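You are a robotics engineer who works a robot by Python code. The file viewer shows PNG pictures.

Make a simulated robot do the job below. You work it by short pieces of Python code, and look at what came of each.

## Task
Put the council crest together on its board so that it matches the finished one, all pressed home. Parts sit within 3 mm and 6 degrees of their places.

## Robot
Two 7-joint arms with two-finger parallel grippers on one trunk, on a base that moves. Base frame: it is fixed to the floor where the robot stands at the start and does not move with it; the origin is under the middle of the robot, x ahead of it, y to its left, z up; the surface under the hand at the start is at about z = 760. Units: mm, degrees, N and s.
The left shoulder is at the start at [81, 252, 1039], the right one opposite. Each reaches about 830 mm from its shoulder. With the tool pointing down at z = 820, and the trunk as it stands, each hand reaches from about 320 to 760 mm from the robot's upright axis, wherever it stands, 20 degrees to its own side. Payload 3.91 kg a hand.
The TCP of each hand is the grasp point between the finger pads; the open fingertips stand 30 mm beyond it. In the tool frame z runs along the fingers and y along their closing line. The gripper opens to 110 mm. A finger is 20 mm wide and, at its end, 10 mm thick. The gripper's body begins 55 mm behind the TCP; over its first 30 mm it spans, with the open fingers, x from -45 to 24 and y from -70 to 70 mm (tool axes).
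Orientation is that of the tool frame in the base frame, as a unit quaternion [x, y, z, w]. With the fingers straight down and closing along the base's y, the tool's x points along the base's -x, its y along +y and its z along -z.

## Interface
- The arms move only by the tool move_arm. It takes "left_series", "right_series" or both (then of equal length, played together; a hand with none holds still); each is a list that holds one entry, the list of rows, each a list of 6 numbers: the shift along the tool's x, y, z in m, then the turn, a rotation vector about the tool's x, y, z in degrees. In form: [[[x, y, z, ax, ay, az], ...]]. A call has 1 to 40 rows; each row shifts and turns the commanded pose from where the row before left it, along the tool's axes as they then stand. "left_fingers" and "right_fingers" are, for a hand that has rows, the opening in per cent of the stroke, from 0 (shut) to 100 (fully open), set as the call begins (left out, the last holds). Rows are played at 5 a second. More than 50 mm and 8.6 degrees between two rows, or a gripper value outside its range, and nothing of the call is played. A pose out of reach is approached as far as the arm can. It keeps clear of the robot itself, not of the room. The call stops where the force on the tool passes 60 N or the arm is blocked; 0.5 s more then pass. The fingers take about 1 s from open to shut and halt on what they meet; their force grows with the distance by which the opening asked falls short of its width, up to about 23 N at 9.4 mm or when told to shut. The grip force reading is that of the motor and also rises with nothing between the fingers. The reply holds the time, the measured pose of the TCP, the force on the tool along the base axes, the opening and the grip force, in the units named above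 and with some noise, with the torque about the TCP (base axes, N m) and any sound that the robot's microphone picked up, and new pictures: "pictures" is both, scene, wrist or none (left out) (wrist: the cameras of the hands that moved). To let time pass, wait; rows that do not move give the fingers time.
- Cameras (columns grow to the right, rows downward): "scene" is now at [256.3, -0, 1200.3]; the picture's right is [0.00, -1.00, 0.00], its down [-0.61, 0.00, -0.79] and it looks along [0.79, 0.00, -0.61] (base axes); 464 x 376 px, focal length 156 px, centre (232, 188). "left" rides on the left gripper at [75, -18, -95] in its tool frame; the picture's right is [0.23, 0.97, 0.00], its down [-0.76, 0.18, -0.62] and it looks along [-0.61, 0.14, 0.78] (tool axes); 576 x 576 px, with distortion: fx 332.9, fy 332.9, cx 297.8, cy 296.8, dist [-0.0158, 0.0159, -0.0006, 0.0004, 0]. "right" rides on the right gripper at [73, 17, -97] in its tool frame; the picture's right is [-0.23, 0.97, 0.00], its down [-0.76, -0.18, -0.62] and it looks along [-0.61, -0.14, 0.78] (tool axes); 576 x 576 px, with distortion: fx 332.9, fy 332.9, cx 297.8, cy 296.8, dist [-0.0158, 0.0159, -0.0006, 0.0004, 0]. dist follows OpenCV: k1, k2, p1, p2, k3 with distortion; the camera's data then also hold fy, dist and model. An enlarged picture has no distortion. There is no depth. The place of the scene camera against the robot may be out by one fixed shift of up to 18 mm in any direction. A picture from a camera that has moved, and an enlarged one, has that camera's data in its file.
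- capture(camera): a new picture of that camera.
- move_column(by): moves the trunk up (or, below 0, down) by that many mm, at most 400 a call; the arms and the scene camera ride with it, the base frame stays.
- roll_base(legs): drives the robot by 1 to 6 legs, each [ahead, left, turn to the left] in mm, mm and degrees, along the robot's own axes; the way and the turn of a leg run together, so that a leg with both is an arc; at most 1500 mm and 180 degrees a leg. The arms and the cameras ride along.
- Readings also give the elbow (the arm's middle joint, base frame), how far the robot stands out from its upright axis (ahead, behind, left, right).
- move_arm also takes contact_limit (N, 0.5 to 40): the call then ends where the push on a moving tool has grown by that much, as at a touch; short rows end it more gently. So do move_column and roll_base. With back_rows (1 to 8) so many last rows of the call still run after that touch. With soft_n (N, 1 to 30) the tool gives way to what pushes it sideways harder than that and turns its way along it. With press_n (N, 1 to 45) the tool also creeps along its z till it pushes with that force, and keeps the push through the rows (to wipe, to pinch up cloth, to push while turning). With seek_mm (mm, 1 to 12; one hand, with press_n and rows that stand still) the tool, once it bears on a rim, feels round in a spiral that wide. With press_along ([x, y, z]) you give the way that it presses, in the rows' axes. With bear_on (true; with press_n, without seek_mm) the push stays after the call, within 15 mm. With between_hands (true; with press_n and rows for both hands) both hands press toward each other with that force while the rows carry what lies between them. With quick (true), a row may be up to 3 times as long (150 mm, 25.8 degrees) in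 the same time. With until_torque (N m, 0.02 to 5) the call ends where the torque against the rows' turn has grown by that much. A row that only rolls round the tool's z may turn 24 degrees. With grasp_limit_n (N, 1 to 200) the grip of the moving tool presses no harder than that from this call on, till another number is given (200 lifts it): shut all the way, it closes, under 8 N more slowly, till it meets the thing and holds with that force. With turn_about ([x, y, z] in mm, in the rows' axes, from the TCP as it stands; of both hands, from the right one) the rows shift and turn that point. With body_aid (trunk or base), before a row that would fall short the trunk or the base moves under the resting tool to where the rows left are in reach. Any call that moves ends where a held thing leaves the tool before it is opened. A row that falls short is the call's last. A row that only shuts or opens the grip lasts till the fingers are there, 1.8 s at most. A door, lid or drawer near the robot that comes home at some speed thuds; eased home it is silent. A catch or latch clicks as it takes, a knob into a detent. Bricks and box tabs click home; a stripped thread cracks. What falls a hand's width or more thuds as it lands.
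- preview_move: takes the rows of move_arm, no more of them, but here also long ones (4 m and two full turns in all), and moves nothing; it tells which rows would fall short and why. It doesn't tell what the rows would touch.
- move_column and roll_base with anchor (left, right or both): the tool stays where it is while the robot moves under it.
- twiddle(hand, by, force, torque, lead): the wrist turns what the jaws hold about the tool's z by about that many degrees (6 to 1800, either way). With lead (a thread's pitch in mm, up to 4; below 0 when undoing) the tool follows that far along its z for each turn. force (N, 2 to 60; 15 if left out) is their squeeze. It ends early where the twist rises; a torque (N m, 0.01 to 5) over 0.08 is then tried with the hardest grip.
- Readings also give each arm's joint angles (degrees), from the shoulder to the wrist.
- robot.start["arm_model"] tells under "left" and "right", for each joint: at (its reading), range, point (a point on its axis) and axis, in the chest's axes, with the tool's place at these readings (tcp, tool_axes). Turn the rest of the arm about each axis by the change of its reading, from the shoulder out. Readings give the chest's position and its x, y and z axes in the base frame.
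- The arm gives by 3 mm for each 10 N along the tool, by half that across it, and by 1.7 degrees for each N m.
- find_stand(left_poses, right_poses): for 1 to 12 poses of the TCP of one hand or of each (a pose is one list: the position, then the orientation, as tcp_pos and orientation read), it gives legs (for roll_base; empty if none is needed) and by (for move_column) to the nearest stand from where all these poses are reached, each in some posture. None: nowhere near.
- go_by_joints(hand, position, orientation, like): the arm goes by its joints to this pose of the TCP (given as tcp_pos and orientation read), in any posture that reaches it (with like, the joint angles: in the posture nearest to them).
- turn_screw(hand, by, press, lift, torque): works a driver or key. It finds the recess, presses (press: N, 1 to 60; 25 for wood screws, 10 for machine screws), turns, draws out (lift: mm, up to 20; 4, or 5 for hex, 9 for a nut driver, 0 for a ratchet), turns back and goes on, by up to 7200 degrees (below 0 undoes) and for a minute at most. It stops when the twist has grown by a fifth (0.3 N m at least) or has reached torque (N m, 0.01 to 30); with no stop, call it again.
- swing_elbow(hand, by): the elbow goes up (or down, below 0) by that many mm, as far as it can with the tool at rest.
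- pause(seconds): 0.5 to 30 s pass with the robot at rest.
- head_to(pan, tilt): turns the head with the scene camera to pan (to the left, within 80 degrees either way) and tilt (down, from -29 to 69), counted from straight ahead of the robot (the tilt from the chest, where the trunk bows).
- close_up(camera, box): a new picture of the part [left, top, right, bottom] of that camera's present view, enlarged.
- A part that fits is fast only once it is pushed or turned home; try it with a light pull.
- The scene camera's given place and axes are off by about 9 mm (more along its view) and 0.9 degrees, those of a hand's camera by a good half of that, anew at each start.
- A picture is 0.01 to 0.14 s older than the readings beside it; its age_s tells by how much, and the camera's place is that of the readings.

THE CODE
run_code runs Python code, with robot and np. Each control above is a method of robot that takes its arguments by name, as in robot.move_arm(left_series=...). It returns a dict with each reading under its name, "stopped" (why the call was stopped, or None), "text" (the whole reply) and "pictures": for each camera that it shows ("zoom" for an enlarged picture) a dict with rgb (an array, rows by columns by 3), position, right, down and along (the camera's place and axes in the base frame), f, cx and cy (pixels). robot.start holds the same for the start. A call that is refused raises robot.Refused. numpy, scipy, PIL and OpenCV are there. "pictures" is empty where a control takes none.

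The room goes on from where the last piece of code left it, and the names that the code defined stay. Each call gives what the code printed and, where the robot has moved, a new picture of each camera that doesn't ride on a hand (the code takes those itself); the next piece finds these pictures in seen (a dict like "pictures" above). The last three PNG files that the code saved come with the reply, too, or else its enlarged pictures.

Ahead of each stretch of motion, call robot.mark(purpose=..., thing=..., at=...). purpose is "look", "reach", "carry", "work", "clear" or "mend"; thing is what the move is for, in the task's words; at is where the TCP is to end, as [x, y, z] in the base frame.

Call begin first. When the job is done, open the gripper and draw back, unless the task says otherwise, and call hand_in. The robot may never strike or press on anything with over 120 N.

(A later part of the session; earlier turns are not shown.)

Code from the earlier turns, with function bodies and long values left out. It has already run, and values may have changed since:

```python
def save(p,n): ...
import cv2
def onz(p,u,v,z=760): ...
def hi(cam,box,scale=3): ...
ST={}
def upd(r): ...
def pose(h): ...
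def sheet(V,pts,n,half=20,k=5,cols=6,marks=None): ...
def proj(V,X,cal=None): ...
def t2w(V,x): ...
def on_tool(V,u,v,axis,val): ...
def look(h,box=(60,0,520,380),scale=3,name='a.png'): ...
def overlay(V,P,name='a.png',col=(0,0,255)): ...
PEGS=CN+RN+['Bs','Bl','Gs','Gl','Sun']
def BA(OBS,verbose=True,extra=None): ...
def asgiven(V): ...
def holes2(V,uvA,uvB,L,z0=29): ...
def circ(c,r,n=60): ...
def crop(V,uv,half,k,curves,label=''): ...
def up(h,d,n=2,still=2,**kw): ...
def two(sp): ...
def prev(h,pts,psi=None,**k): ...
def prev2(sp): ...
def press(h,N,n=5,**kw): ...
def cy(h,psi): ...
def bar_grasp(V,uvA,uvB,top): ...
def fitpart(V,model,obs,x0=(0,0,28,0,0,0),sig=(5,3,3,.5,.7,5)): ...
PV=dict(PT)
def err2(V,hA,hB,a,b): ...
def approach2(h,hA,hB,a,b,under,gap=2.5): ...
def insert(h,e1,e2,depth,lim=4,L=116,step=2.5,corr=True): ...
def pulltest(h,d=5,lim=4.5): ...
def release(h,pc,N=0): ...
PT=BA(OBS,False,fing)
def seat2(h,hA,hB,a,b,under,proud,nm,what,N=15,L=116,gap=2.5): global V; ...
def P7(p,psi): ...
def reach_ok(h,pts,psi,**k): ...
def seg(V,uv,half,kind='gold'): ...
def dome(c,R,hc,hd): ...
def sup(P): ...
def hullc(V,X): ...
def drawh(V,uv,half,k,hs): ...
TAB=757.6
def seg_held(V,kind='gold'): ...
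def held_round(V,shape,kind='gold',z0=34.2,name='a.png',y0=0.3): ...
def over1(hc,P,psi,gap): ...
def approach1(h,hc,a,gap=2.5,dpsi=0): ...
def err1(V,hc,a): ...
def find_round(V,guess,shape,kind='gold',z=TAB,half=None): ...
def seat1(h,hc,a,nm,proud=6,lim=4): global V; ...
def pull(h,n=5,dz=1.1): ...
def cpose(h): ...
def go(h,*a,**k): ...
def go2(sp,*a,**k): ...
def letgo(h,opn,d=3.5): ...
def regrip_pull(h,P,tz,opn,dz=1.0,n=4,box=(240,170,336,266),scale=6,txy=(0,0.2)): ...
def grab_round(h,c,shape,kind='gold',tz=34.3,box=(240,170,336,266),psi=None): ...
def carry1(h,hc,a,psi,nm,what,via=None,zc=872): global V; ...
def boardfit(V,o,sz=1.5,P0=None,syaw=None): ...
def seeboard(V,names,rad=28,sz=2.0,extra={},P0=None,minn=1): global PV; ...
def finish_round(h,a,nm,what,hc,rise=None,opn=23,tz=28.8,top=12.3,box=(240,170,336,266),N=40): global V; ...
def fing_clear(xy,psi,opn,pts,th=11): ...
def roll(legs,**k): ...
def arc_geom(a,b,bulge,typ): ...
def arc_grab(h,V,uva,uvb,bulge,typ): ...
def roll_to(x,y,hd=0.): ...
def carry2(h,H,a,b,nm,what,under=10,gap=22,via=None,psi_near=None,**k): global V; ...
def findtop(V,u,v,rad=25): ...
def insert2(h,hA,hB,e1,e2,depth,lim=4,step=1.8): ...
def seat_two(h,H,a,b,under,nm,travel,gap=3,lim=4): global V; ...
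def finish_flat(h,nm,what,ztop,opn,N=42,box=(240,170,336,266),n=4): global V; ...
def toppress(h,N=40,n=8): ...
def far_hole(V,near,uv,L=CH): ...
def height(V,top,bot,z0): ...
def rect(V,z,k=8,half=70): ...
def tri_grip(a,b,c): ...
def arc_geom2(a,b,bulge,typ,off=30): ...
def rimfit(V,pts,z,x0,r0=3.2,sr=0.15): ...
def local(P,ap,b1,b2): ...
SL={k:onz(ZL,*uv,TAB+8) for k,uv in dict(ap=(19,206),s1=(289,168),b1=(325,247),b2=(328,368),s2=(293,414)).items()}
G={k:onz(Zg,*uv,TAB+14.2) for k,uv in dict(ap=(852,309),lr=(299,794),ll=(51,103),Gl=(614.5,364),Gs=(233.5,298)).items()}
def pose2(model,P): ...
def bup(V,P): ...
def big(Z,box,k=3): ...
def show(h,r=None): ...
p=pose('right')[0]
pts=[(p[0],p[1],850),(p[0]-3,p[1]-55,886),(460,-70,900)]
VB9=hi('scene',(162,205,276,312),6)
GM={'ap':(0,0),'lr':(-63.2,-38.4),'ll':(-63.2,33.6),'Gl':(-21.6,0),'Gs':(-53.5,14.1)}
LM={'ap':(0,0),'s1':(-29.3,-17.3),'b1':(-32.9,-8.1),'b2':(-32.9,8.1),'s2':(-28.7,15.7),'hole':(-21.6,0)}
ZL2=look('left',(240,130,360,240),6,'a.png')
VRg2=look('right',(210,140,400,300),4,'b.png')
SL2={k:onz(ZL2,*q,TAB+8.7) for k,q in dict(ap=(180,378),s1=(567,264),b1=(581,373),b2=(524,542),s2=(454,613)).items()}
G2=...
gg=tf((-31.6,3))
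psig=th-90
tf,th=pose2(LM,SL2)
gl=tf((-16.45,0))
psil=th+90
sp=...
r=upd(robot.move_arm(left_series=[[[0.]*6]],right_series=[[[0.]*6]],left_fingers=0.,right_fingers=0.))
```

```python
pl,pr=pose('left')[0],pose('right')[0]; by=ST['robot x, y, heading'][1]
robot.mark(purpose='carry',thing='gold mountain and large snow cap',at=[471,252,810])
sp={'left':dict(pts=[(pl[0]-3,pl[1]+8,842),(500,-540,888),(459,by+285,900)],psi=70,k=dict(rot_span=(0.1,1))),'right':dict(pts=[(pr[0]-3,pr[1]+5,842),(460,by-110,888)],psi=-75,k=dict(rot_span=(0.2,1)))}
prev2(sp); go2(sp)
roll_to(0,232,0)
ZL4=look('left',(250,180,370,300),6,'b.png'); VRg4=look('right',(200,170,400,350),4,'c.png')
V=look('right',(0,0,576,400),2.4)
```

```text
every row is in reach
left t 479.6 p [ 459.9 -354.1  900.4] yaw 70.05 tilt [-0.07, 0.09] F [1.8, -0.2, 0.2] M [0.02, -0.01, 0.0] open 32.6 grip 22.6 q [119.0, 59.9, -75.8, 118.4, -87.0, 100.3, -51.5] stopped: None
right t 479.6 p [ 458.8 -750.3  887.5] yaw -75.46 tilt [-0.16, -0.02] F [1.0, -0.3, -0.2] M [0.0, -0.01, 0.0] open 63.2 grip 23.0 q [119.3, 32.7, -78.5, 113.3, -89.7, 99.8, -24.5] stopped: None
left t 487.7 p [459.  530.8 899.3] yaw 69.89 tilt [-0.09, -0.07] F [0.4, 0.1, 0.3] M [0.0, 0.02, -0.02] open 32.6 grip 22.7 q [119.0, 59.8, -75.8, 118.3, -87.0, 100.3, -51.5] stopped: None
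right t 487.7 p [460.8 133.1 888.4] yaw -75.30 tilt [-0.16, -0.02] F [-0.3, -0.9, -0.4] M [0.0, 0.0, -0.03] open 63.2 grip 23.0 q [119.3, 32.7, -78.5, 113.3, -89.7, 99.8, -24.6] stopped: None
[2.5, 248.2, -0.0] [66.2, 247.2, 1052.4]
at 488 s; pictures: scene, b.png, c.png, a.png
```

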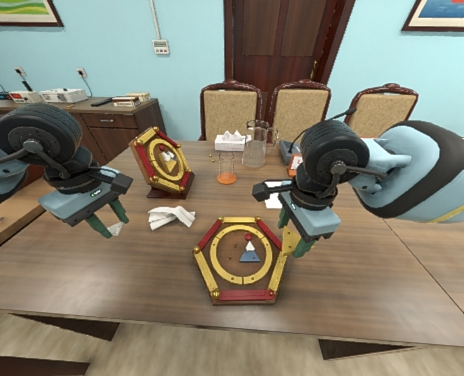

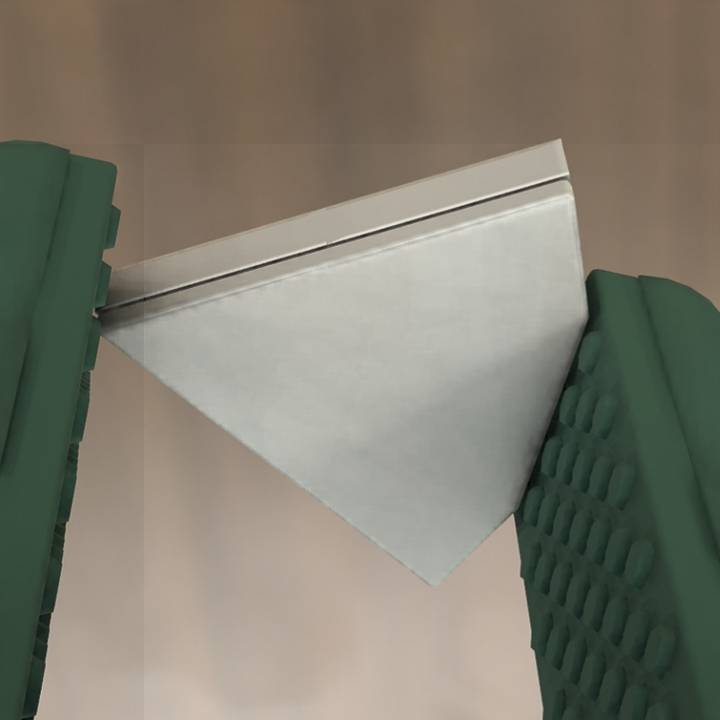

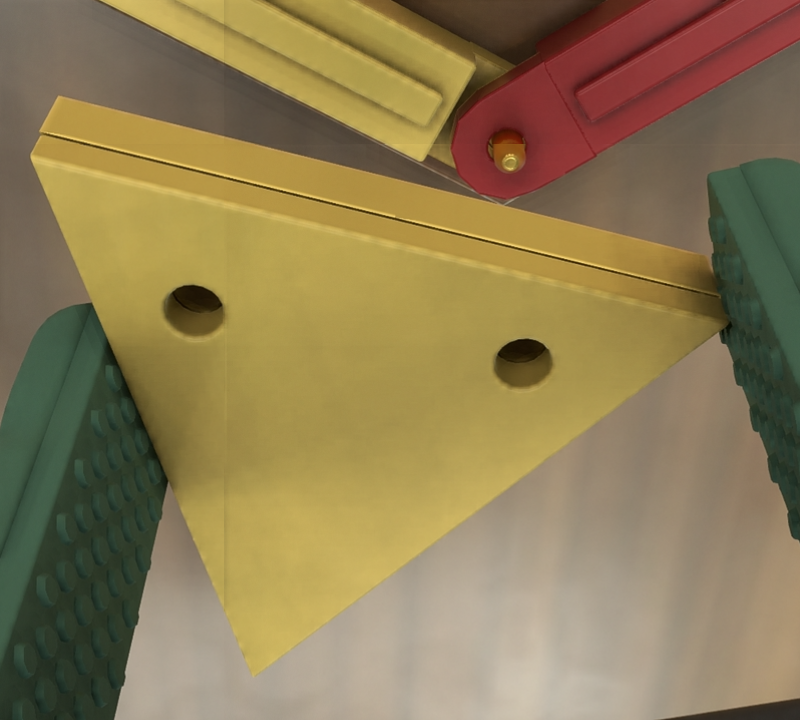

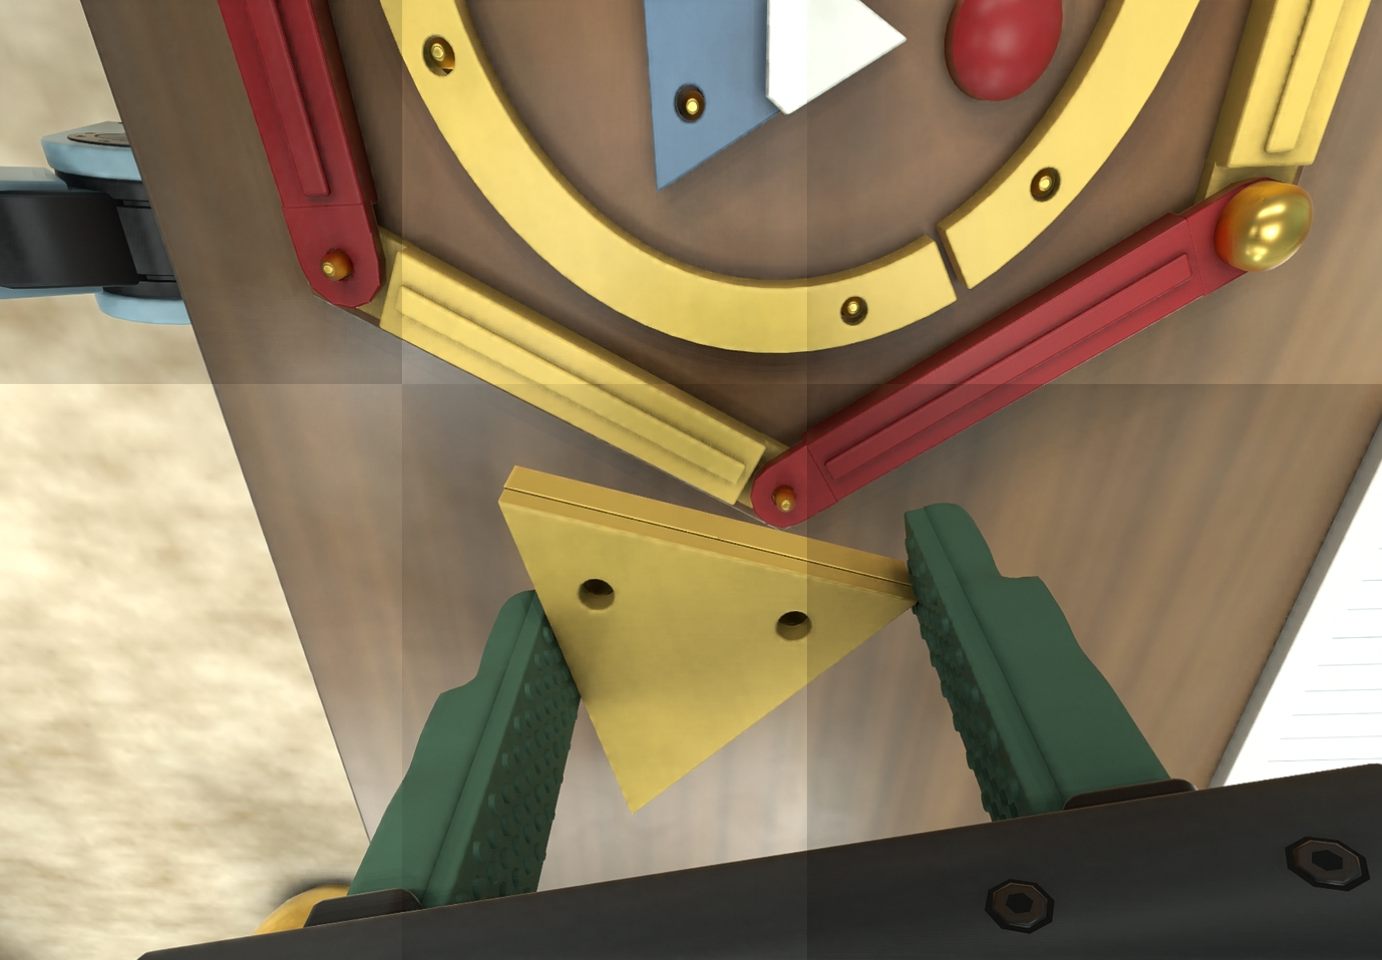

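```python
for z in (20.5,21.2,22):
    a,b=on_tool(VRg4,523.3,363,2,z),on_tool(VRg4,194.3,310.5,2,z); print(z,a,b,np.linalg.norm(a-b),np.linalg.norm(on_tool(VRg4,31,156,2,z)-on_tool(VRg4,254,678,2,z)),on_tool(VRg4,31,156,2,z),on_tool(VRg4,58,96,2,z+14.1))
HG=[on_tool(VRg4,523.3,363,2,21.2),on_tool(VRg4,194.3,310.5,2,21.2)]
def track(V,V0,P0,P1,names,half=11,rad=16):
    """pixels in V of landmarks that stood at P0 in V0 and are expected at P1"""
    o={}; g0=cv2.cvtColor(V0['rgb'],cv2.COLOR_RGB2GRAY).astype(np.float32); g1=cv2.cvtColor(V['rgb'],cv2.COLOR_RGB2GRAY).astype(np.float32)
    D=np.array([[0,0,0],[2.,0,0],[0,2.,0]])
    for k in names:
        a=proj(V0,P0[k]+D); b=proj(V,P1[k]+D); u,v=b[0]; m=half+rad+1
        if not(m<u<g1.shape[1]-m and m<v<g1.shape[0]-m): continue
        M=cv2.getAffineTransform((b-b[0]+half).astype(np.float32),a.astype(np.float32))
        t=cv2.warpAffine(g0,M,(2*half+1,2*half+1),flags=cv2.INTER_CUBIC|cv2.WARP_INVERSE_MAP)
        iu,iv=int(round(u)),int(round(v)); s=cv2.matchTemplate(g1[iv-m+1:iv+m,iu-m+1:iu+m],t,cv2.TM_CCOEFF_NORMED)
        y,x=np.unravel_index(s.argmax(),s.shape)
        if s.max()<0.7 or min(x,y)==0 or max(x,y)==2*rad: continue
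        dx=0.5*(s[y,x-1]-s[y,x+1])/(s[y,x-1]-2*s[y,x]+s[y,x+1]); dy=0.5*(s[y-1,x]-s[y+1,x])/(s[y-1,x]-2*s[y,x]+s[y+1,x])
        o[k]=(iu+x-rad+dx,iv+y-rad+dy)
    return o
print(carry2('right',HG,'Gl','Gs',['Gs','Ca','Cf'],'gold mountain',under=14.1,gap=16,via=[(466,200,880)]))
sheet(V,{k:proj(V,PV[k]) for k in('Rb','Rc','Rd','Ra','Gs','Ca','Re')},'b.png',half=22,k=5,cols=7)
```

```text
20.5 [-2.6 10.  20.5] [ 11.4 -21.6  20.5] 34.58765487634246 71.77789053727186 [ 30.8 -31.3  20.5] [ 31.2 -31.4  34.6]
21.2 [-3.  10.  21.2] [ 11.  -21.8  21.2] 34.790412731552536 72.19866295416085 [ 30.5 -31.6  21.2] [ 31.  -31.7  35.3]
22 [-3.5 10.  22. ] [ 10.6 -22.1  22. ] 35.02213599464977 72.67954571631968 [ 30.3 -31.9  22. ] [ 30.7 -31.9  36.1]
right t 489.2 p [470.5 253.2 845.5] yaw -86.51 tilt [0.08, 0.08] F [-0.1, 0.9, -0.4] M [-0.04, 0.0, 0.01] open 63.2 grip 22.7 q [116.4, 12.7, -82.9, 98.3, -96.0, 96.3, -8.7] stopped: None
Traceback (most recent call last):
  File "code162", line 19, in <module>
    print(carry2('right',HG,'Gl','Gs',['Gs','Ca','Cf'],'gold mountain',under=14.1,gap=16,via=[(466,200,880)]))
          ~~~~~~^^^^^^^^^^^^^^^^^^^^^^^^^^^^^^^^^^^^^^^^^^^^^^^^^^^^^^^^^^^^^^^^^^^^^^^^^^^^^^^^^^^^^^^^^^^^^
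  File "code112", line 10, in carry2
    V=look(h,(0,0,576,400),2.4); seeboard(V,nm,P0=PT,rad=34); err2(V,H[0],H[1],a,b)
                                 ~~~~~~~~^^^^^^^^^^^^^^^^^^^
  File "code93", line 15, in seeboard
    assert len(o)>=minn,o
           ^^^^^^^^^^^^
AssertionError: {}
at 489 s; pictures: scene, a.png
```

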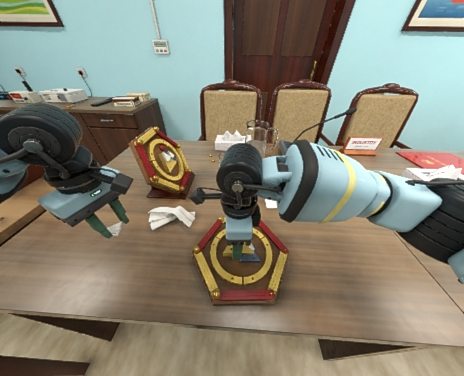

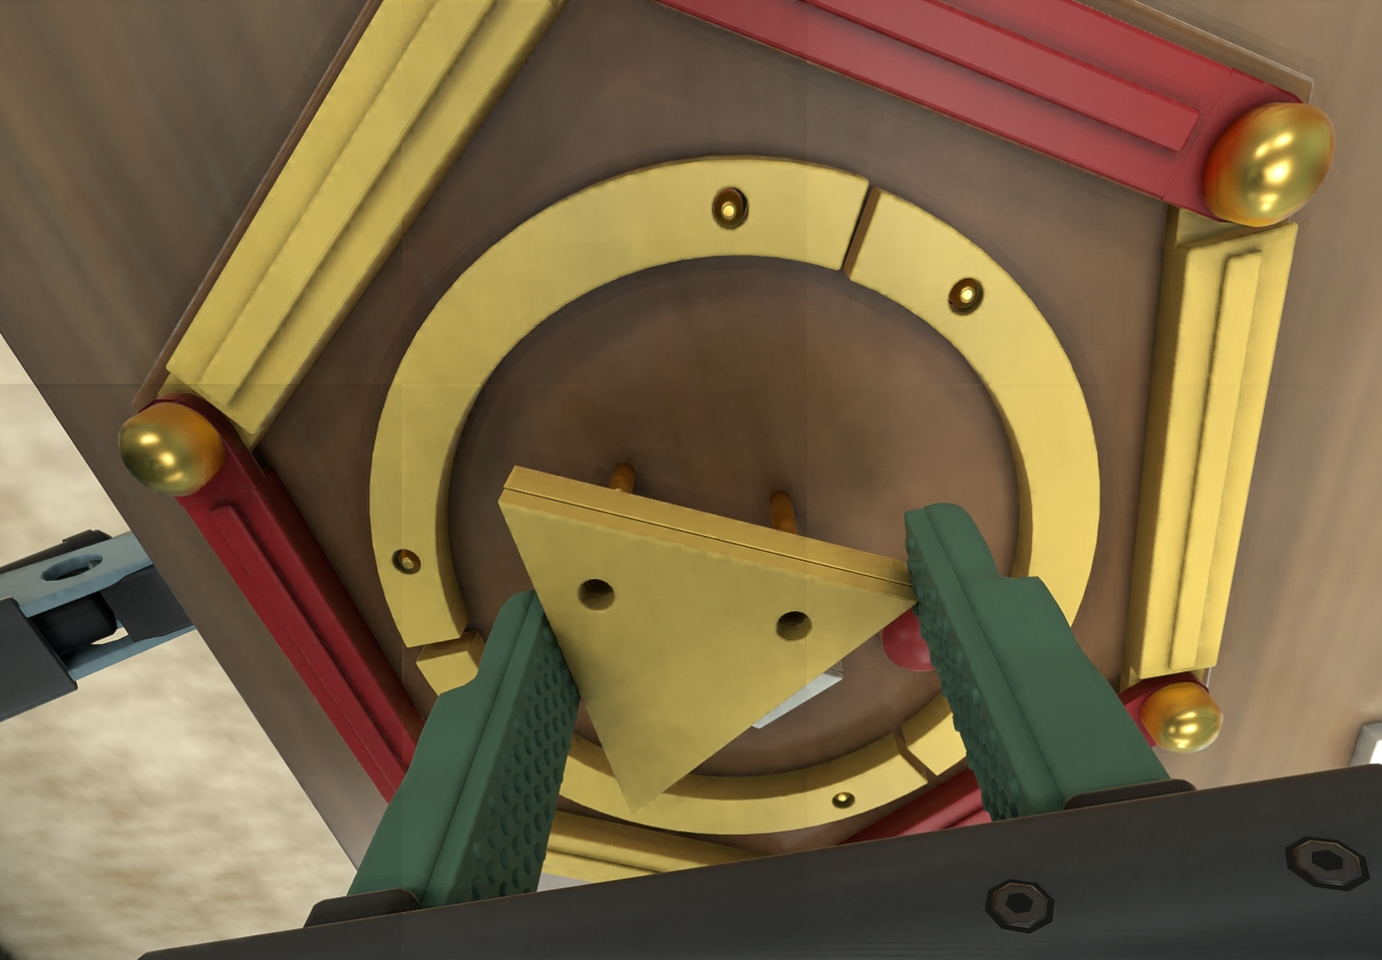

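```python
o=dict(Rb=(405.5,562),Rc=(728,210),Rd=(966.5,295),Rf=(843,799))
sheet(V,o,'b.png',half=20,k=7,cols=4)
PV=boardfit(V,o,sz=2,P0=PT); err2(V,HG[0],HG[1],'Gl','Gs'); overlay(V,PV)
```

```text
board shift [0.28, 0.8, 1.39, -0.03, -0.02, -0.03] res {'Rb': [0.6, 0.9], 'Rc': [-0.1, -0.0], 'Rd': [0.4, -0.5], 'Rf': [-2.1, -0.3]}
peg minus hole (tool): [ 1.8  0.6 28.8] [ 1.8  0.4 37.5]
Ca (np.float64(428.8), np.float64(849.1)); Cb (np.float64(164.7), np.float64(453.0)); Cd (np.float64(1275.1), np.float64(166.9)); Ce (np.float64(1185.4), np.float64(725.2)); Cf (np.float64(814.4), np.float64(925.7)); Ra (np.float64(487.3), np.float64(717.7)); Rb (np.float64(406.1), np.float64(562.9)); Rc (np.float64(727.9), np.float64(210.0)); Rd (np.float64(966.9), np.float64(294.5)); Re (np.float64(982.9), np.float64(711.3)); Rf (np.float64(840.9), np.float64(798.7)); Bs (np.float64(684.0), np.float64(711.8)); Bl (np.float64(765.8), np.float64(682.3)); Gs (np.float64(617.4), np.float64(495.2)); Gl (np.float64(784.5), np.float64(542.1)); Sun (np.float64(923.7), np.float64(632.3));
at 489 s; pictures: b.png, a.png
```

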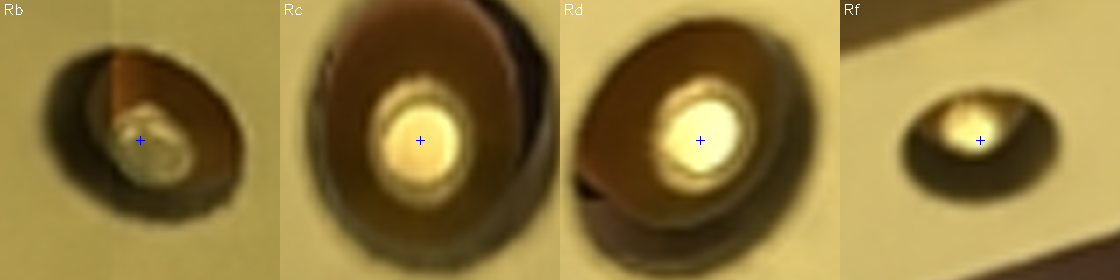

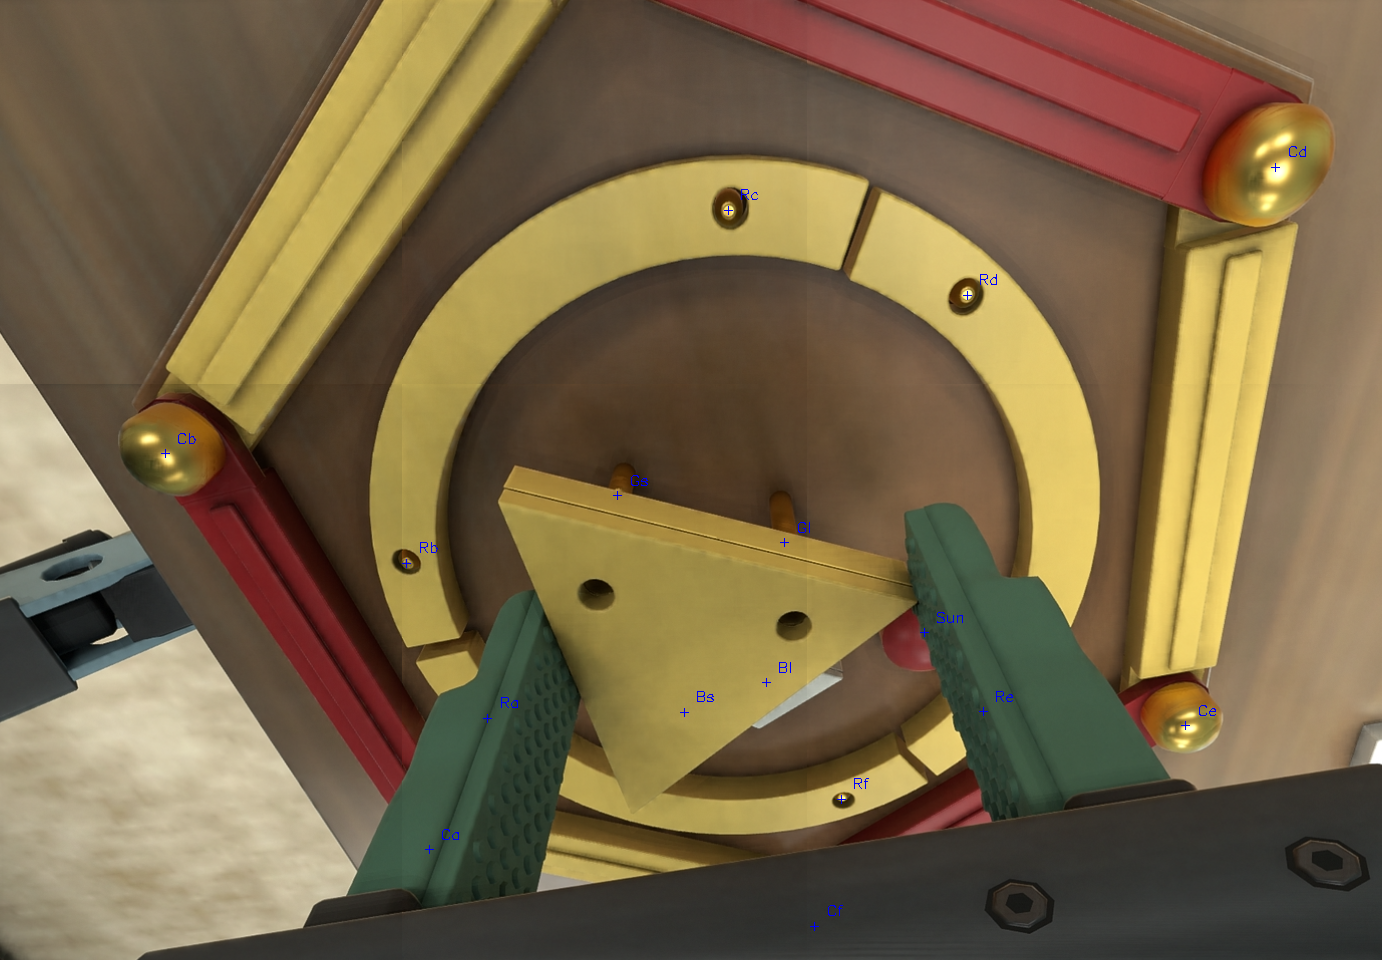

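```python
o=dict(Rb=(407.2,563.2),Rc=(727.8,210.3),Rd=(966.9,294.1),Rf=(841.7,797.4))
PV=boardfit(V,o,sz=2,P0=PT); err2(V,HG[0],HG[1],'Gl','Gs')
REF=(V,dict(PV))
def seetrack(V,names,sz=2.0,rad=20):
    global PV
    o=track(V,REF[0],REF[1],PV,names,rad=rad); assert len(o)>=2,o
    PV=boardfit(V,o,sz=sz,P0=PV); return PV
RN=['Rb','Rc','Rd','Rf']
approach2('right',HG[0],HG[1],'Gl','Gs',14.1,3)
V=look('right',(0,0,576,400),2.4); seetrack(V,RN); e1,e2=err2(V,HG[0],HG[1],'Gl','Gs'); overlay(V,PV)
```

```text
board shift [0.37, 0.71, 1.03, 0.02, 0.01, 0.08] res {'Rb': [0.2, -0.1], 'Rc': [0.1, -0.1], 'Rd': [-0.3, -0.0], 'Rf': [-0.0, 0.2]}
peg minus hole (tool): [ 1.7  0.7 29.1] [ 1.7  0.5 37.8]
right t 490.3 p [471.4 255.7 834.4] yaw -86.44 tilt [0.08, 0.08] F [-0.3, -0.4, 0.1] M [-0.01, 0.01, 0.01] open 63.2 grip 23.0 q [115.4, 12.4, -83.8, 97.8, -97.3, 95.3, -8.9] stopped: None
board shift [0.63, 0.11, 1.4, -0.0, 0.02, 0.05] res {'Rb': [0.1, -0.3], 'Rc': [-0.2, 0.1], 'Rd': [0.1, 0.0], 'Rf': [0.1, 0.0]}
peg minus hole (tool): [-0.6  0.2 16.6] [-0.7  0.1 25.3]
Ca (np.float64(419.6), np.float64(889.3)); Cb (np.float64(135.9), np.float64(491.1)); Cd (np.float64(1314.3), np.float64(192.6)); Ce (np.float64(1206.9), np.float64(765.2)); Ra (np.float64(479.2), np.float64(756.5)); Rb (np.float64(392.6), np.float64(600.8)); Rc (np.float64(729.4), np.float64(237.3)); Rd (np.float64(982.6), np.float64(324.9)); Re (np.float64(995.1), np.float64(749.4)); Rf (np.float64(846.8), np.float64(836.9)); Bs (np.float64(683.8), np.float64(750.0)); Bl (np.float64(769.1), np.float64(722.1)); Gs (np.float64(613.3), np.float64(532.3)); Gl (np.float64(789.2), np.float64(582.0)); Sun (np.float64(933.9), np.float64(669.4));
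at 490 s; pictures: scene, a.png
```

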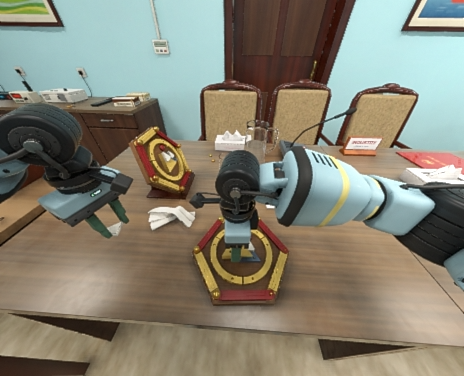

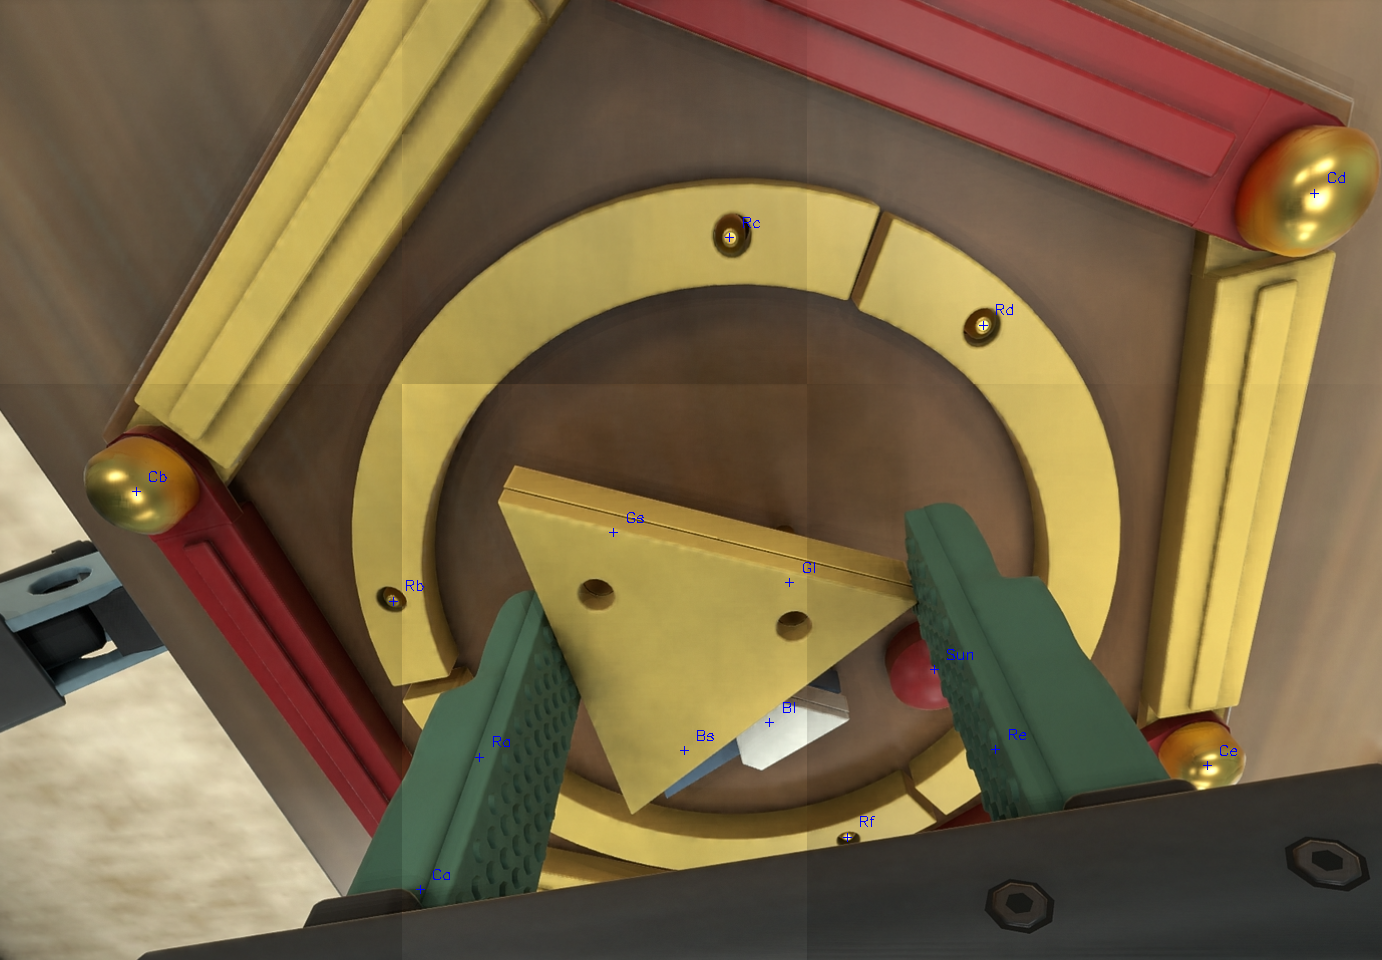

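```python
insert2('right',HG[0],HG[1],e1,e2,e1[2]-14.1+19.8+4,lim=4,step=2.2)
V=look('right',(0,0,576,400),2.4); seetrack(V,RN,sz=3); e1,e2=err2(V,HG[0],HG[1],'Gl','Gs')
```

```text
right t 493.6 p [469.6 256.1 810.7] yaw -85.87 tilt [-0.01, 0.16] F [0.2, 0.1, 0.2] M [-0.03, -0.01, -0.03] open 63.2 grip 23.0 q [113.5, 12.4, -85.4, 97.3, -99.3, 93.5, -9.9] stopped: stopped in row 13 (right hand): the force on the tool changed by as much as was asked; the commanded pose now lies on the row's line, as far along as the tool got
   sank 23.7
board shift [-2.54, 0.21, -1.79, 0.0, -0.0, 0.06] res {'Rb': [-0.1, 0.0], 'Rc': [0.1, 0.0]}
peg minus hole (tool): [-0.8 -0.6 -5.3] [-0.6 -0.6  3.4]
at 494 s; pictures: scene, a.png
```

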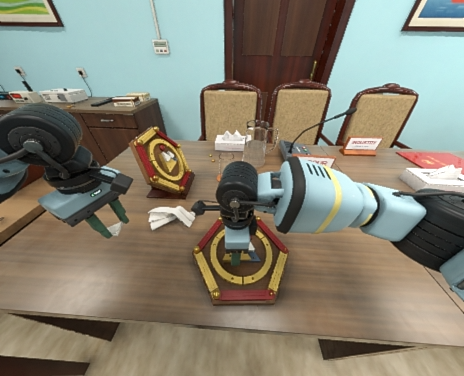

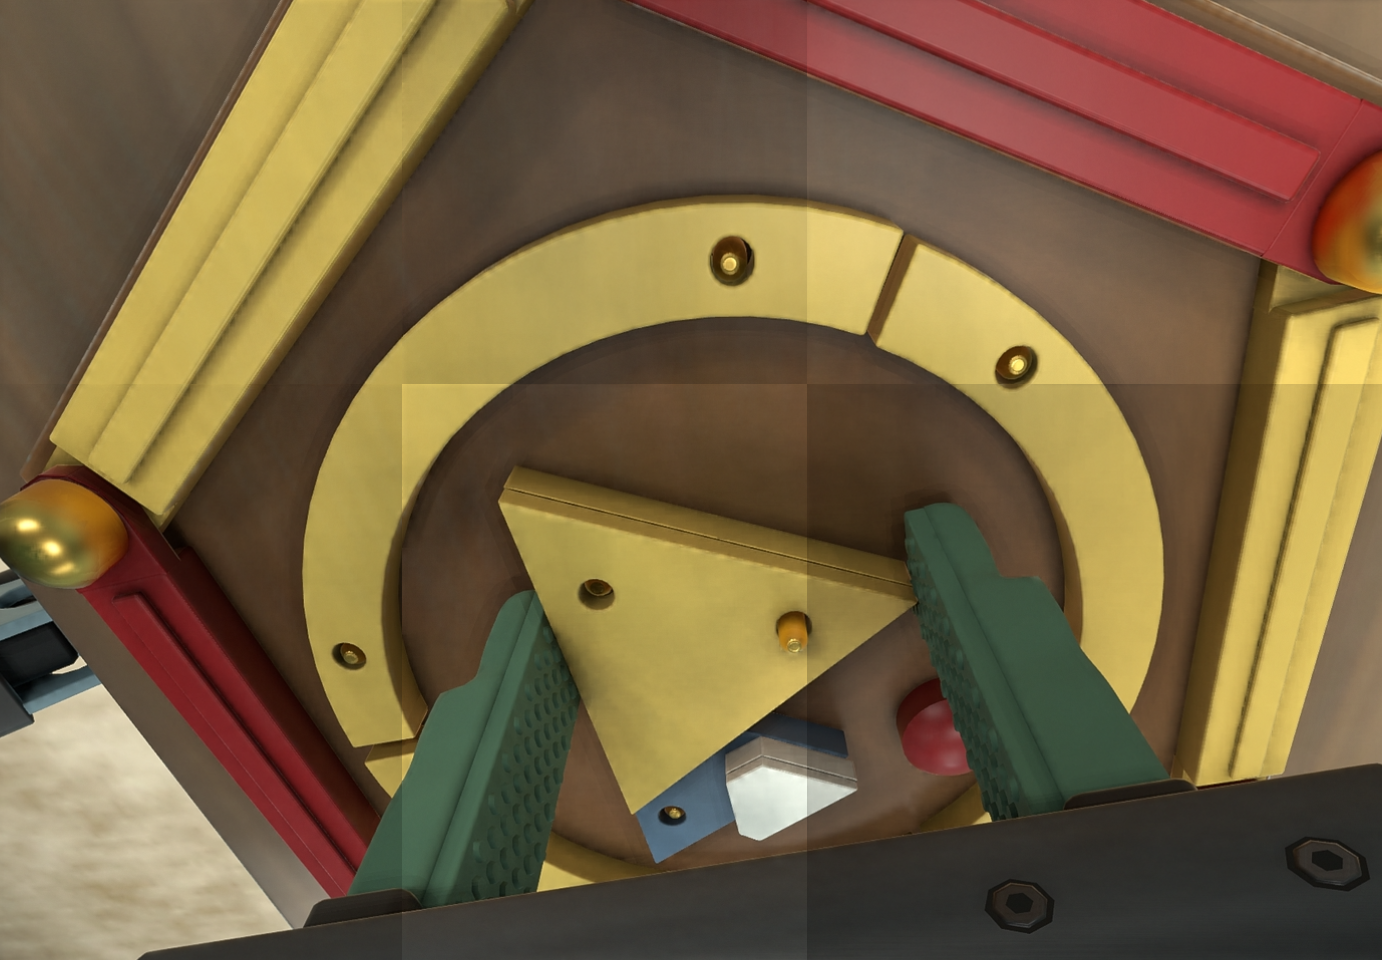

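```python
robot.mark(purpose='work',thing='press the gold mountain home',at=pose('right')[0].tolist())
press('right',16,5)
V=look('right',(0,0,576,400),2.4); o=dict(Rb=(350,656),Rc=(730,263),Rd=(1017,365))
seetrack(V,RN,sz=3); err2(V,HG[0],HG[1],'Gl','Gs'); VGold=V; PGold=dict(PV)
Zs=look('right',(280,285,376,381),6,'b.png')
robot.mark(purpose='clear',thing='gold mountain',at=[440,-50,905])
release('right',64,15)
p=pose('right')[0]
pts=[(p[0],p[1],856),(p[0]-6,p[1]-70,892),(440,-50,905)]
if reach_ok('right',pts,-40,rot_span=(0.2,1)): go('right',pts,-40,rot_span=(0.2,1))
for zt in (25.8,26.4,27):
    Q={k:on_tool(ZL4,*q,2,zt) for k,q in dict(ap=(95,331),s1=(574,194),b1=(588,319),b2=(515,511),s2=(434,587)).items()}
    print(zt,{k:v[:2].round(1).tolist() for k,v in Q.items()},'bottom s1',on_tool(ZL4,560,138,2,zt+8.7))
    F={k:np.array([-v[0],v[1],0]) for k,v in Q.items()}; local(F,'ap','b1','b2')
    tf,th=pose2(LM,F); print(tf(LM['hole']))
```

```text
right t 494.8 p [469.6 256.  810.6] yaw -85.87 tilt [0.07, 0.25] F [-0.8, -2.0, 15.2] M [-0.03, 0.15, 0.01] open 63.2 grip 22.7 q [113.4, 12.4, -85.3, 97.1, -99.4, 93.4, -10.1] stopped: None
board shift [-0.08, -0.06, 0.0, -0.0, 0.01, -0.0] res {'Rb': [0.1, -0.1], 'Rc': [-0.1, -0.0], 'Rd': [0.1, 0.1]}
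peg minus hole (tool): [-0.8 -0.6 -5.4] [-0.6 -0.6  3.3]
right t 495.7 p [470.2 256.3 809.4] yaw -85.87 tilt [0.08, 0.08] F [0.3, 0.2, 0.6] M [-0.02, -0.02, 0.02] open 70.2 grip 0.1 q [113.3, 12.5, -85.4, 97.3, -99.5, 93.3, -9.9] stopped: None
right t 498.8 p [441.3 -51.  906.9] yaw -39.88 tilt [0.07, -0.15] F [1.0, 0.3, 0.0] M [-0.06, -0.01, -0.01] open 70.2 grip 0.1 q [120.4, 64.1, -76.0, 121.8, -85.3, 100.3, -82.1] stopped: None
25.8 {'ap': [-0.6, -16.3], 's1': [16.4, 12.5], 'b1': [8.0, 16.3], 'b2': [-8.0, 16.0], 's2': [-15.9, 12.1]} bottom s1 [16.6 12.4 34.5]
up -91.0 axis -89.0 {'ap': [0.0, 0.0], 's1': [-28.5, -17.5], 'b1': [-32.4, -9.1], 'b2': [-32.4, 6.9], 's2': [-28.6, 14.8]}
up -89.6 res [[-0.1, -0.4], [-0.6, 0.0], [0.2, -0.1], [0.4, 0.3], [0.1, 0.1]]
[0.4 5. ]
26.4 {'ap': [-0.9, -16.3], 's1': [16.1, 12.7], 'b1': [7.7, 16.4], 'b2': [-8.4, 16.1], 's2': [-16.3, 12.2]} bottom s1 [16.3 12.6 35.1]
up -91.0 axis -89.0 {'ap': [0.0, 0.0], 's1': [-28.6, -17.5], 'b1': [-32.5, -9.2], 'b2': [-32.5, 6.9], 's2': [-28.7, 14.9]}
up -89.6 res [[-0.1, -0.2], [-0.5, -0.0], [0.2, -0.1], [0.3, 0.3], [0.1, 0.1]]
[0.7 5.1]
27 {'ap': [-1.2, -16.3], 's1': [15.9, 12.8], 'b1': [7.4, 16.6], 'b2': [-8.7, 16.3], 's2': [-16.7, 12.3]} bottom s1 [16.1 12.7 35.7]
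up -91.0 axis -89.0 {'ap': [0.0, 0.0], 's1': [-28.8, -17.6], 'b1': [-32.7, -9.2], 'b2': [-32.7, 6.9], 's2': [-28.9, 15.0]}
up -89.6 res [[-0.1, -0.1], [-0.4, -0.0], [0.2, -0.1], [0.3, 0.2], [-0.0, 0.1]]
[1.  5.2]
at 499 s; pictures: scene, a.png, b.png
```

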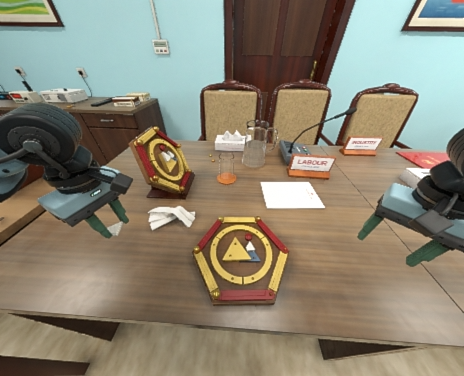

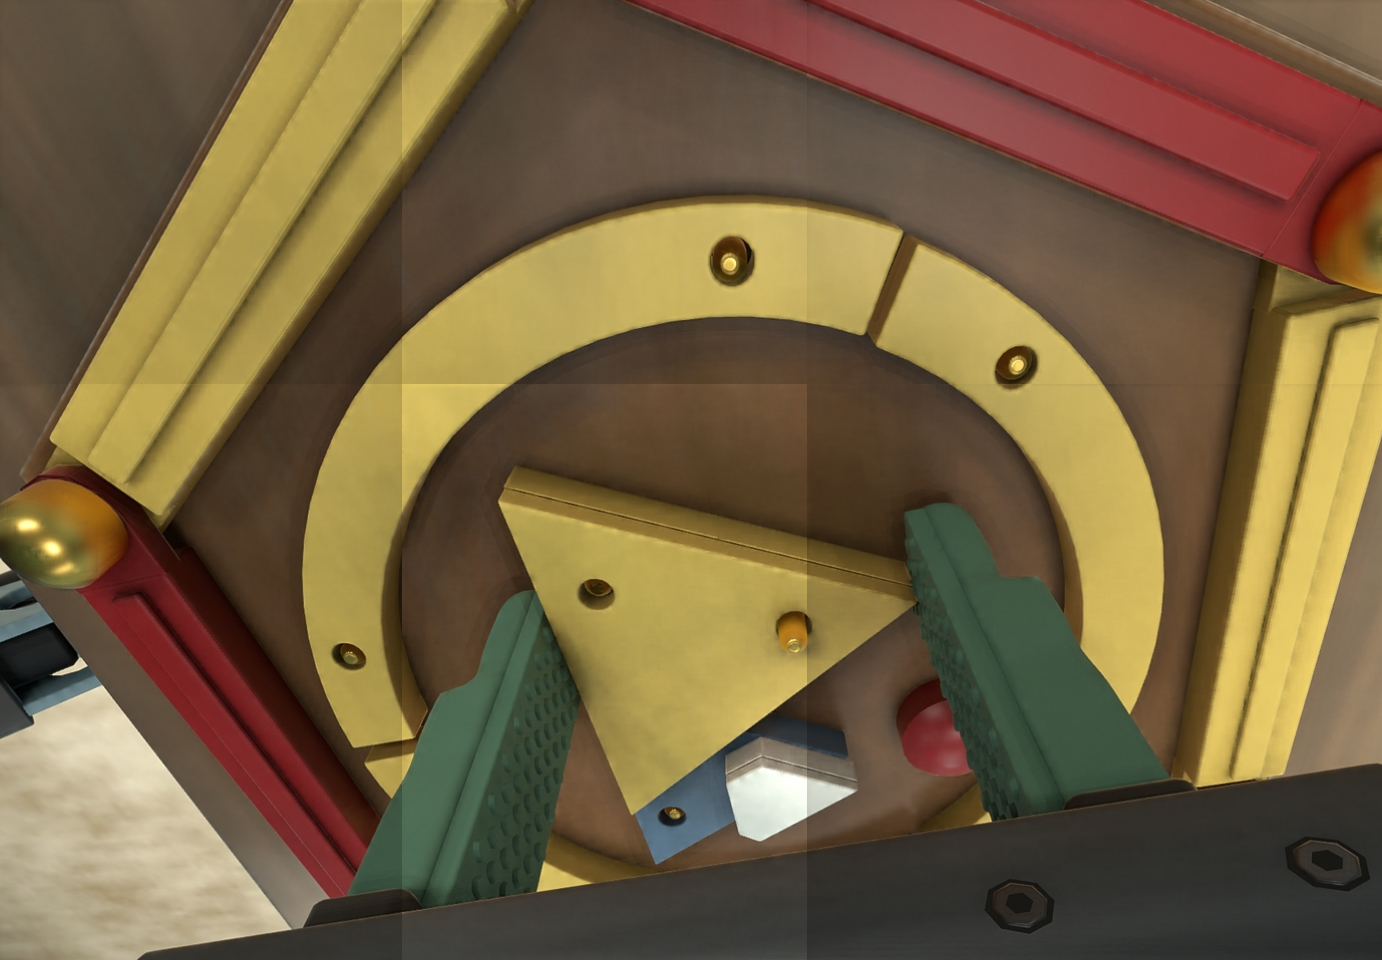

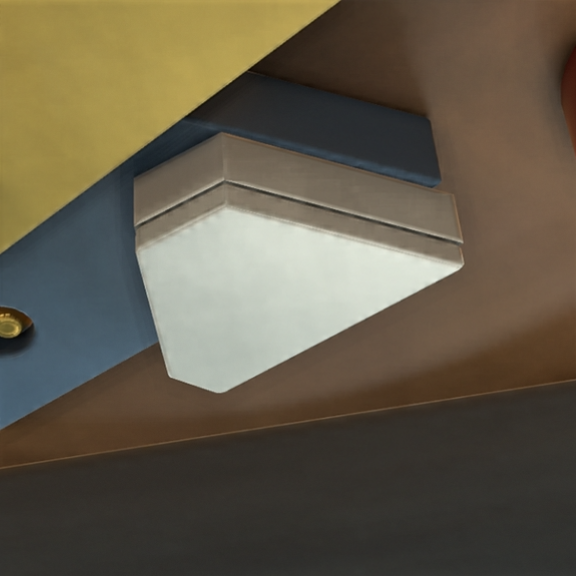

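```python
PT.update({k:PGold[k] for k in PEGS})
hL=np.array([-1.0,5.2,35.1]); psi=93.9
g=over1(hL,PT['Gl'],psi,22); print(g)
robot.mark(purpose='carry',thing='large snow cap',at=[g[0],g[1],g[2]-27])
pts=[(478,340,890),g]
if reach_ok('left',pts+[g-[0,0,30]],psi,rot_span=(0,0.8)):
    go('left',pts,psi,still=1,rot_span=(0,0.9))
    V=look('left',(0,0,576,400),2.4); overlay(V,{**PT,'h':t2w(V,hL)})
    sheet(V,{k:proj(V,PT[k]) for k in('Ra','Rf','Re','Rb','Bs','Gl','Gs','Ca')},'b.png',half=24,k=6,cols=4)
```

```text
[484.5 252.3 851.9]
left t 501.3 p [483.7 252.9 851.6] yaw 93.65 tilt [0.07, 0.25] F [0.0, -0.5, 0.8] M [0.02, 0.0, -0.02] open 32.6 grip 23.4 q [117.5, 13.8, -82.6, 96.6, -95.2, 96.4, -4.2] stopped: None
Bl (np.float64(859.0), np.float64(323.6)); Bs (np.float64(986.3), np.float64(294.2)); Cb (np.float64(1130.8), np.float64(754.6)); Cc (np.float64(707.1), np.float64(841.9)); Cd (np.float64(331.9), np.float64(602.0)); Gl (np.float64(750.1), np.float64(513.2)); Gs (np.float64(868.6), np.float64(583.1)); Ra (np.float64(1192.5), np.float64(412.1)); Rb (np.float64(1080.6), np.float64(601.6)); Rc (np.float64(688.1), np.float64(696.8)); Rd (np.float64(545.4), np.float64(592.2)); Re (np.float64(604.6), np.float64(75.1)); Sun (np.float64(653.5), np.float64(261.3)); c3 (np.float64(554.4), np.float64(928.7)); y3a (np.float64(777.2), np.float64(923.5)); h (np.float64(756.5), np.float64(566.0));
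at 501 s; pictures: scene, a.png, b.png
```

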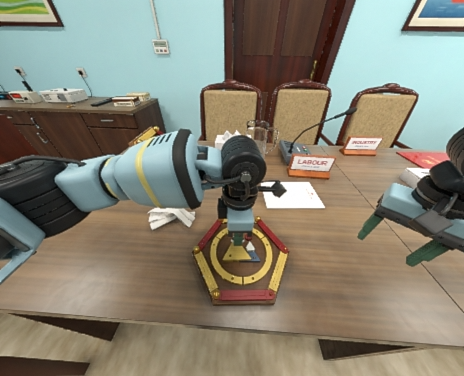

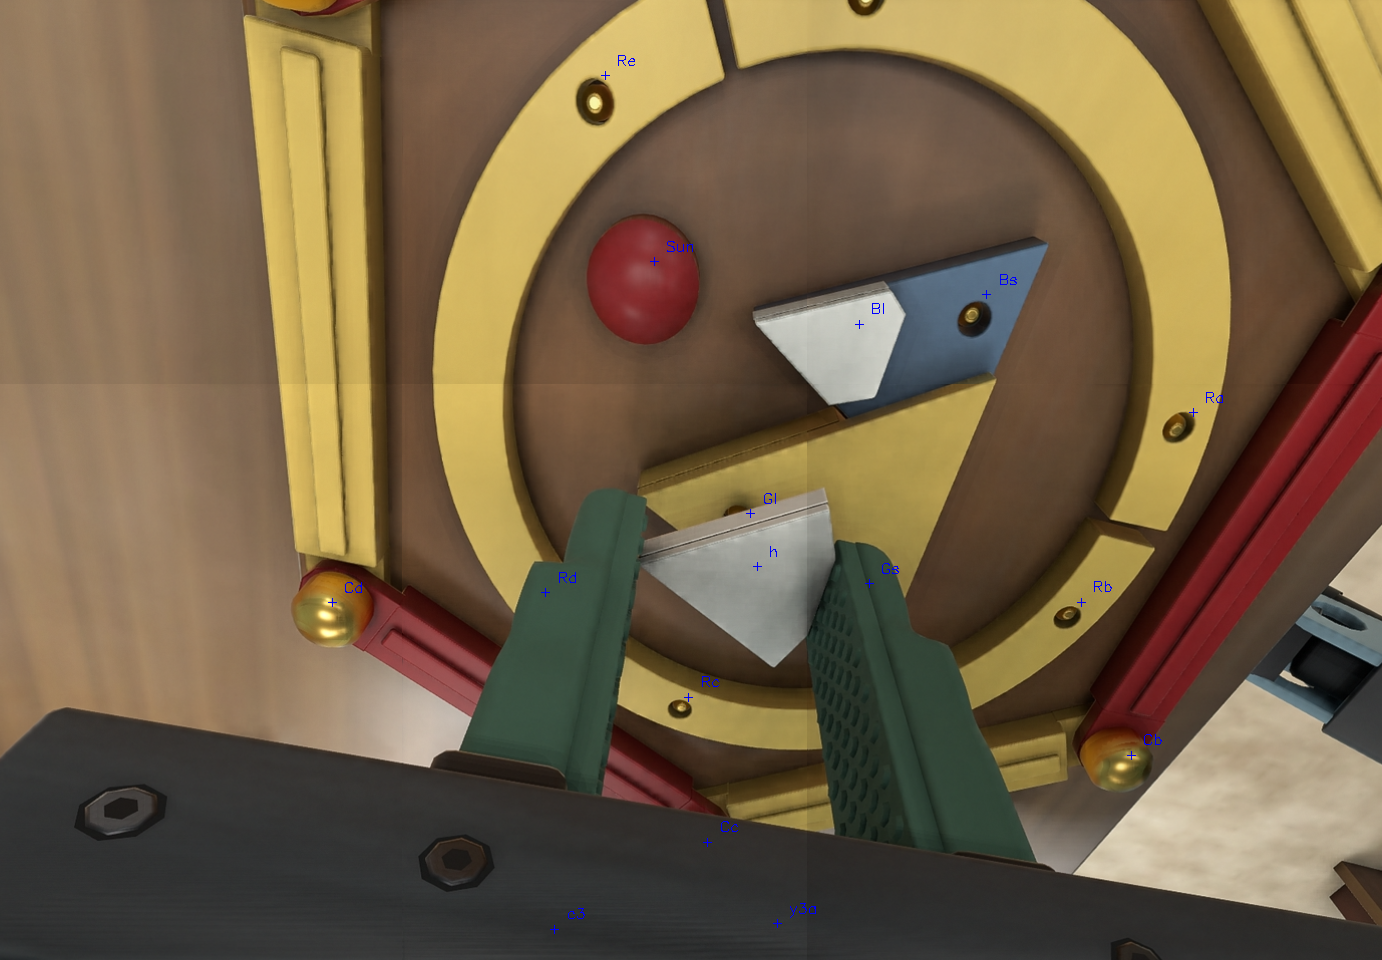

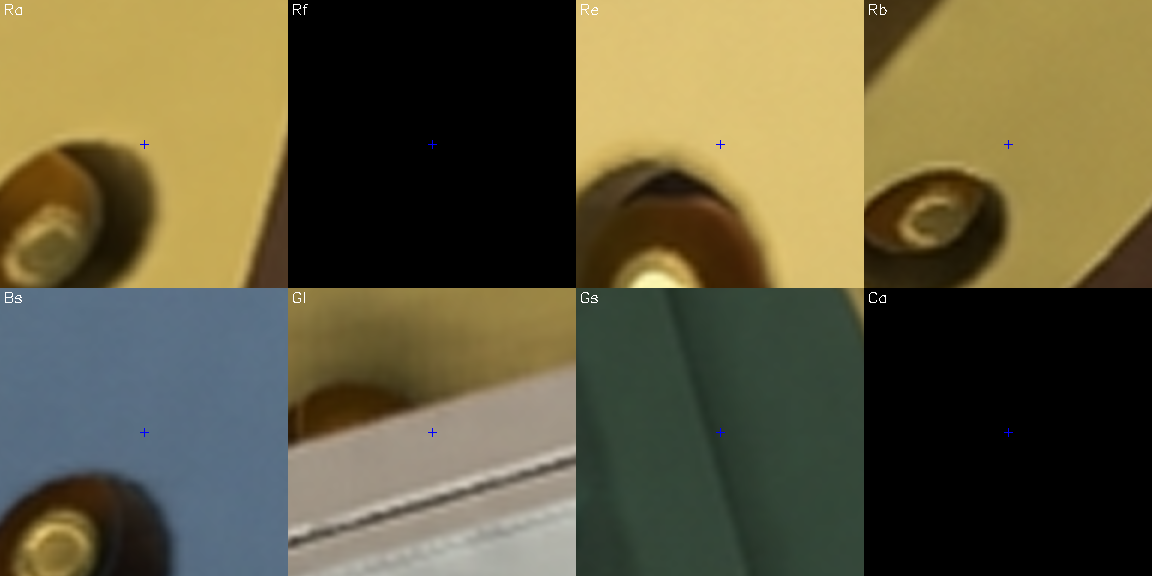

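```python
o=dict(Ra=(1176.3,428.7),Re=(594.5,103),Rb=(1069.2,613.7),Bs=(971.8,314),Rc=(681,706))
sheet(V,o,'b.png',half=18,k=7,cols=5)
PV=boardfit(V,o,sz=2,P0=PT); err1(V,hL,'Gl'); print(bup(V,PV)); overlay(V,{**PV,'h':t2w(V,hL)})
```

```text
board shift [0.83, 3.88, -0.3, -0.02, 0.03, 0.07] res {'Ra': [0.1, -0.1], 'Re': [0.1, -0.3], 'Rb': [-0.9, -0.3], 'Bs': [0.0, 0.1], 'Rc': [0.5, 0.8]}
peg tip minus hole mouth (tool): [-3.5 -1.7 22. ]
-89.95221603568783
Cb (np.float64(1119.4), np.float64(763.6)); Cc (np.float64(701.1), np.float64(849.4)); Cd (np.float64(329.2), np.float64(615.0)); Ra (np.float64(1176.4), np.float64(428.6)); Rb (np.float64(1068.3), np.float64(613.4)); Rc (np.float64(681.5), np.float64(706.8)); Rd (np.float64(539.8), np.float64(604.6)); Re (np.float64(594.6), np.float64(102.7)); Bs (np.float64(971.8), np.float64(314.1)); Bl (np.float64(846.3), np.float64(343.5)); Gs (np.float64(858.6), np.float64(595.8)); Gl (np.float64(740.4), np.float64(528.4)); Sun (np.float64(644.2), np.float64(282.3)); h (np.float64(756.5), np.float64(566.0));
at 501 s; pictures: b.png, a.png
```

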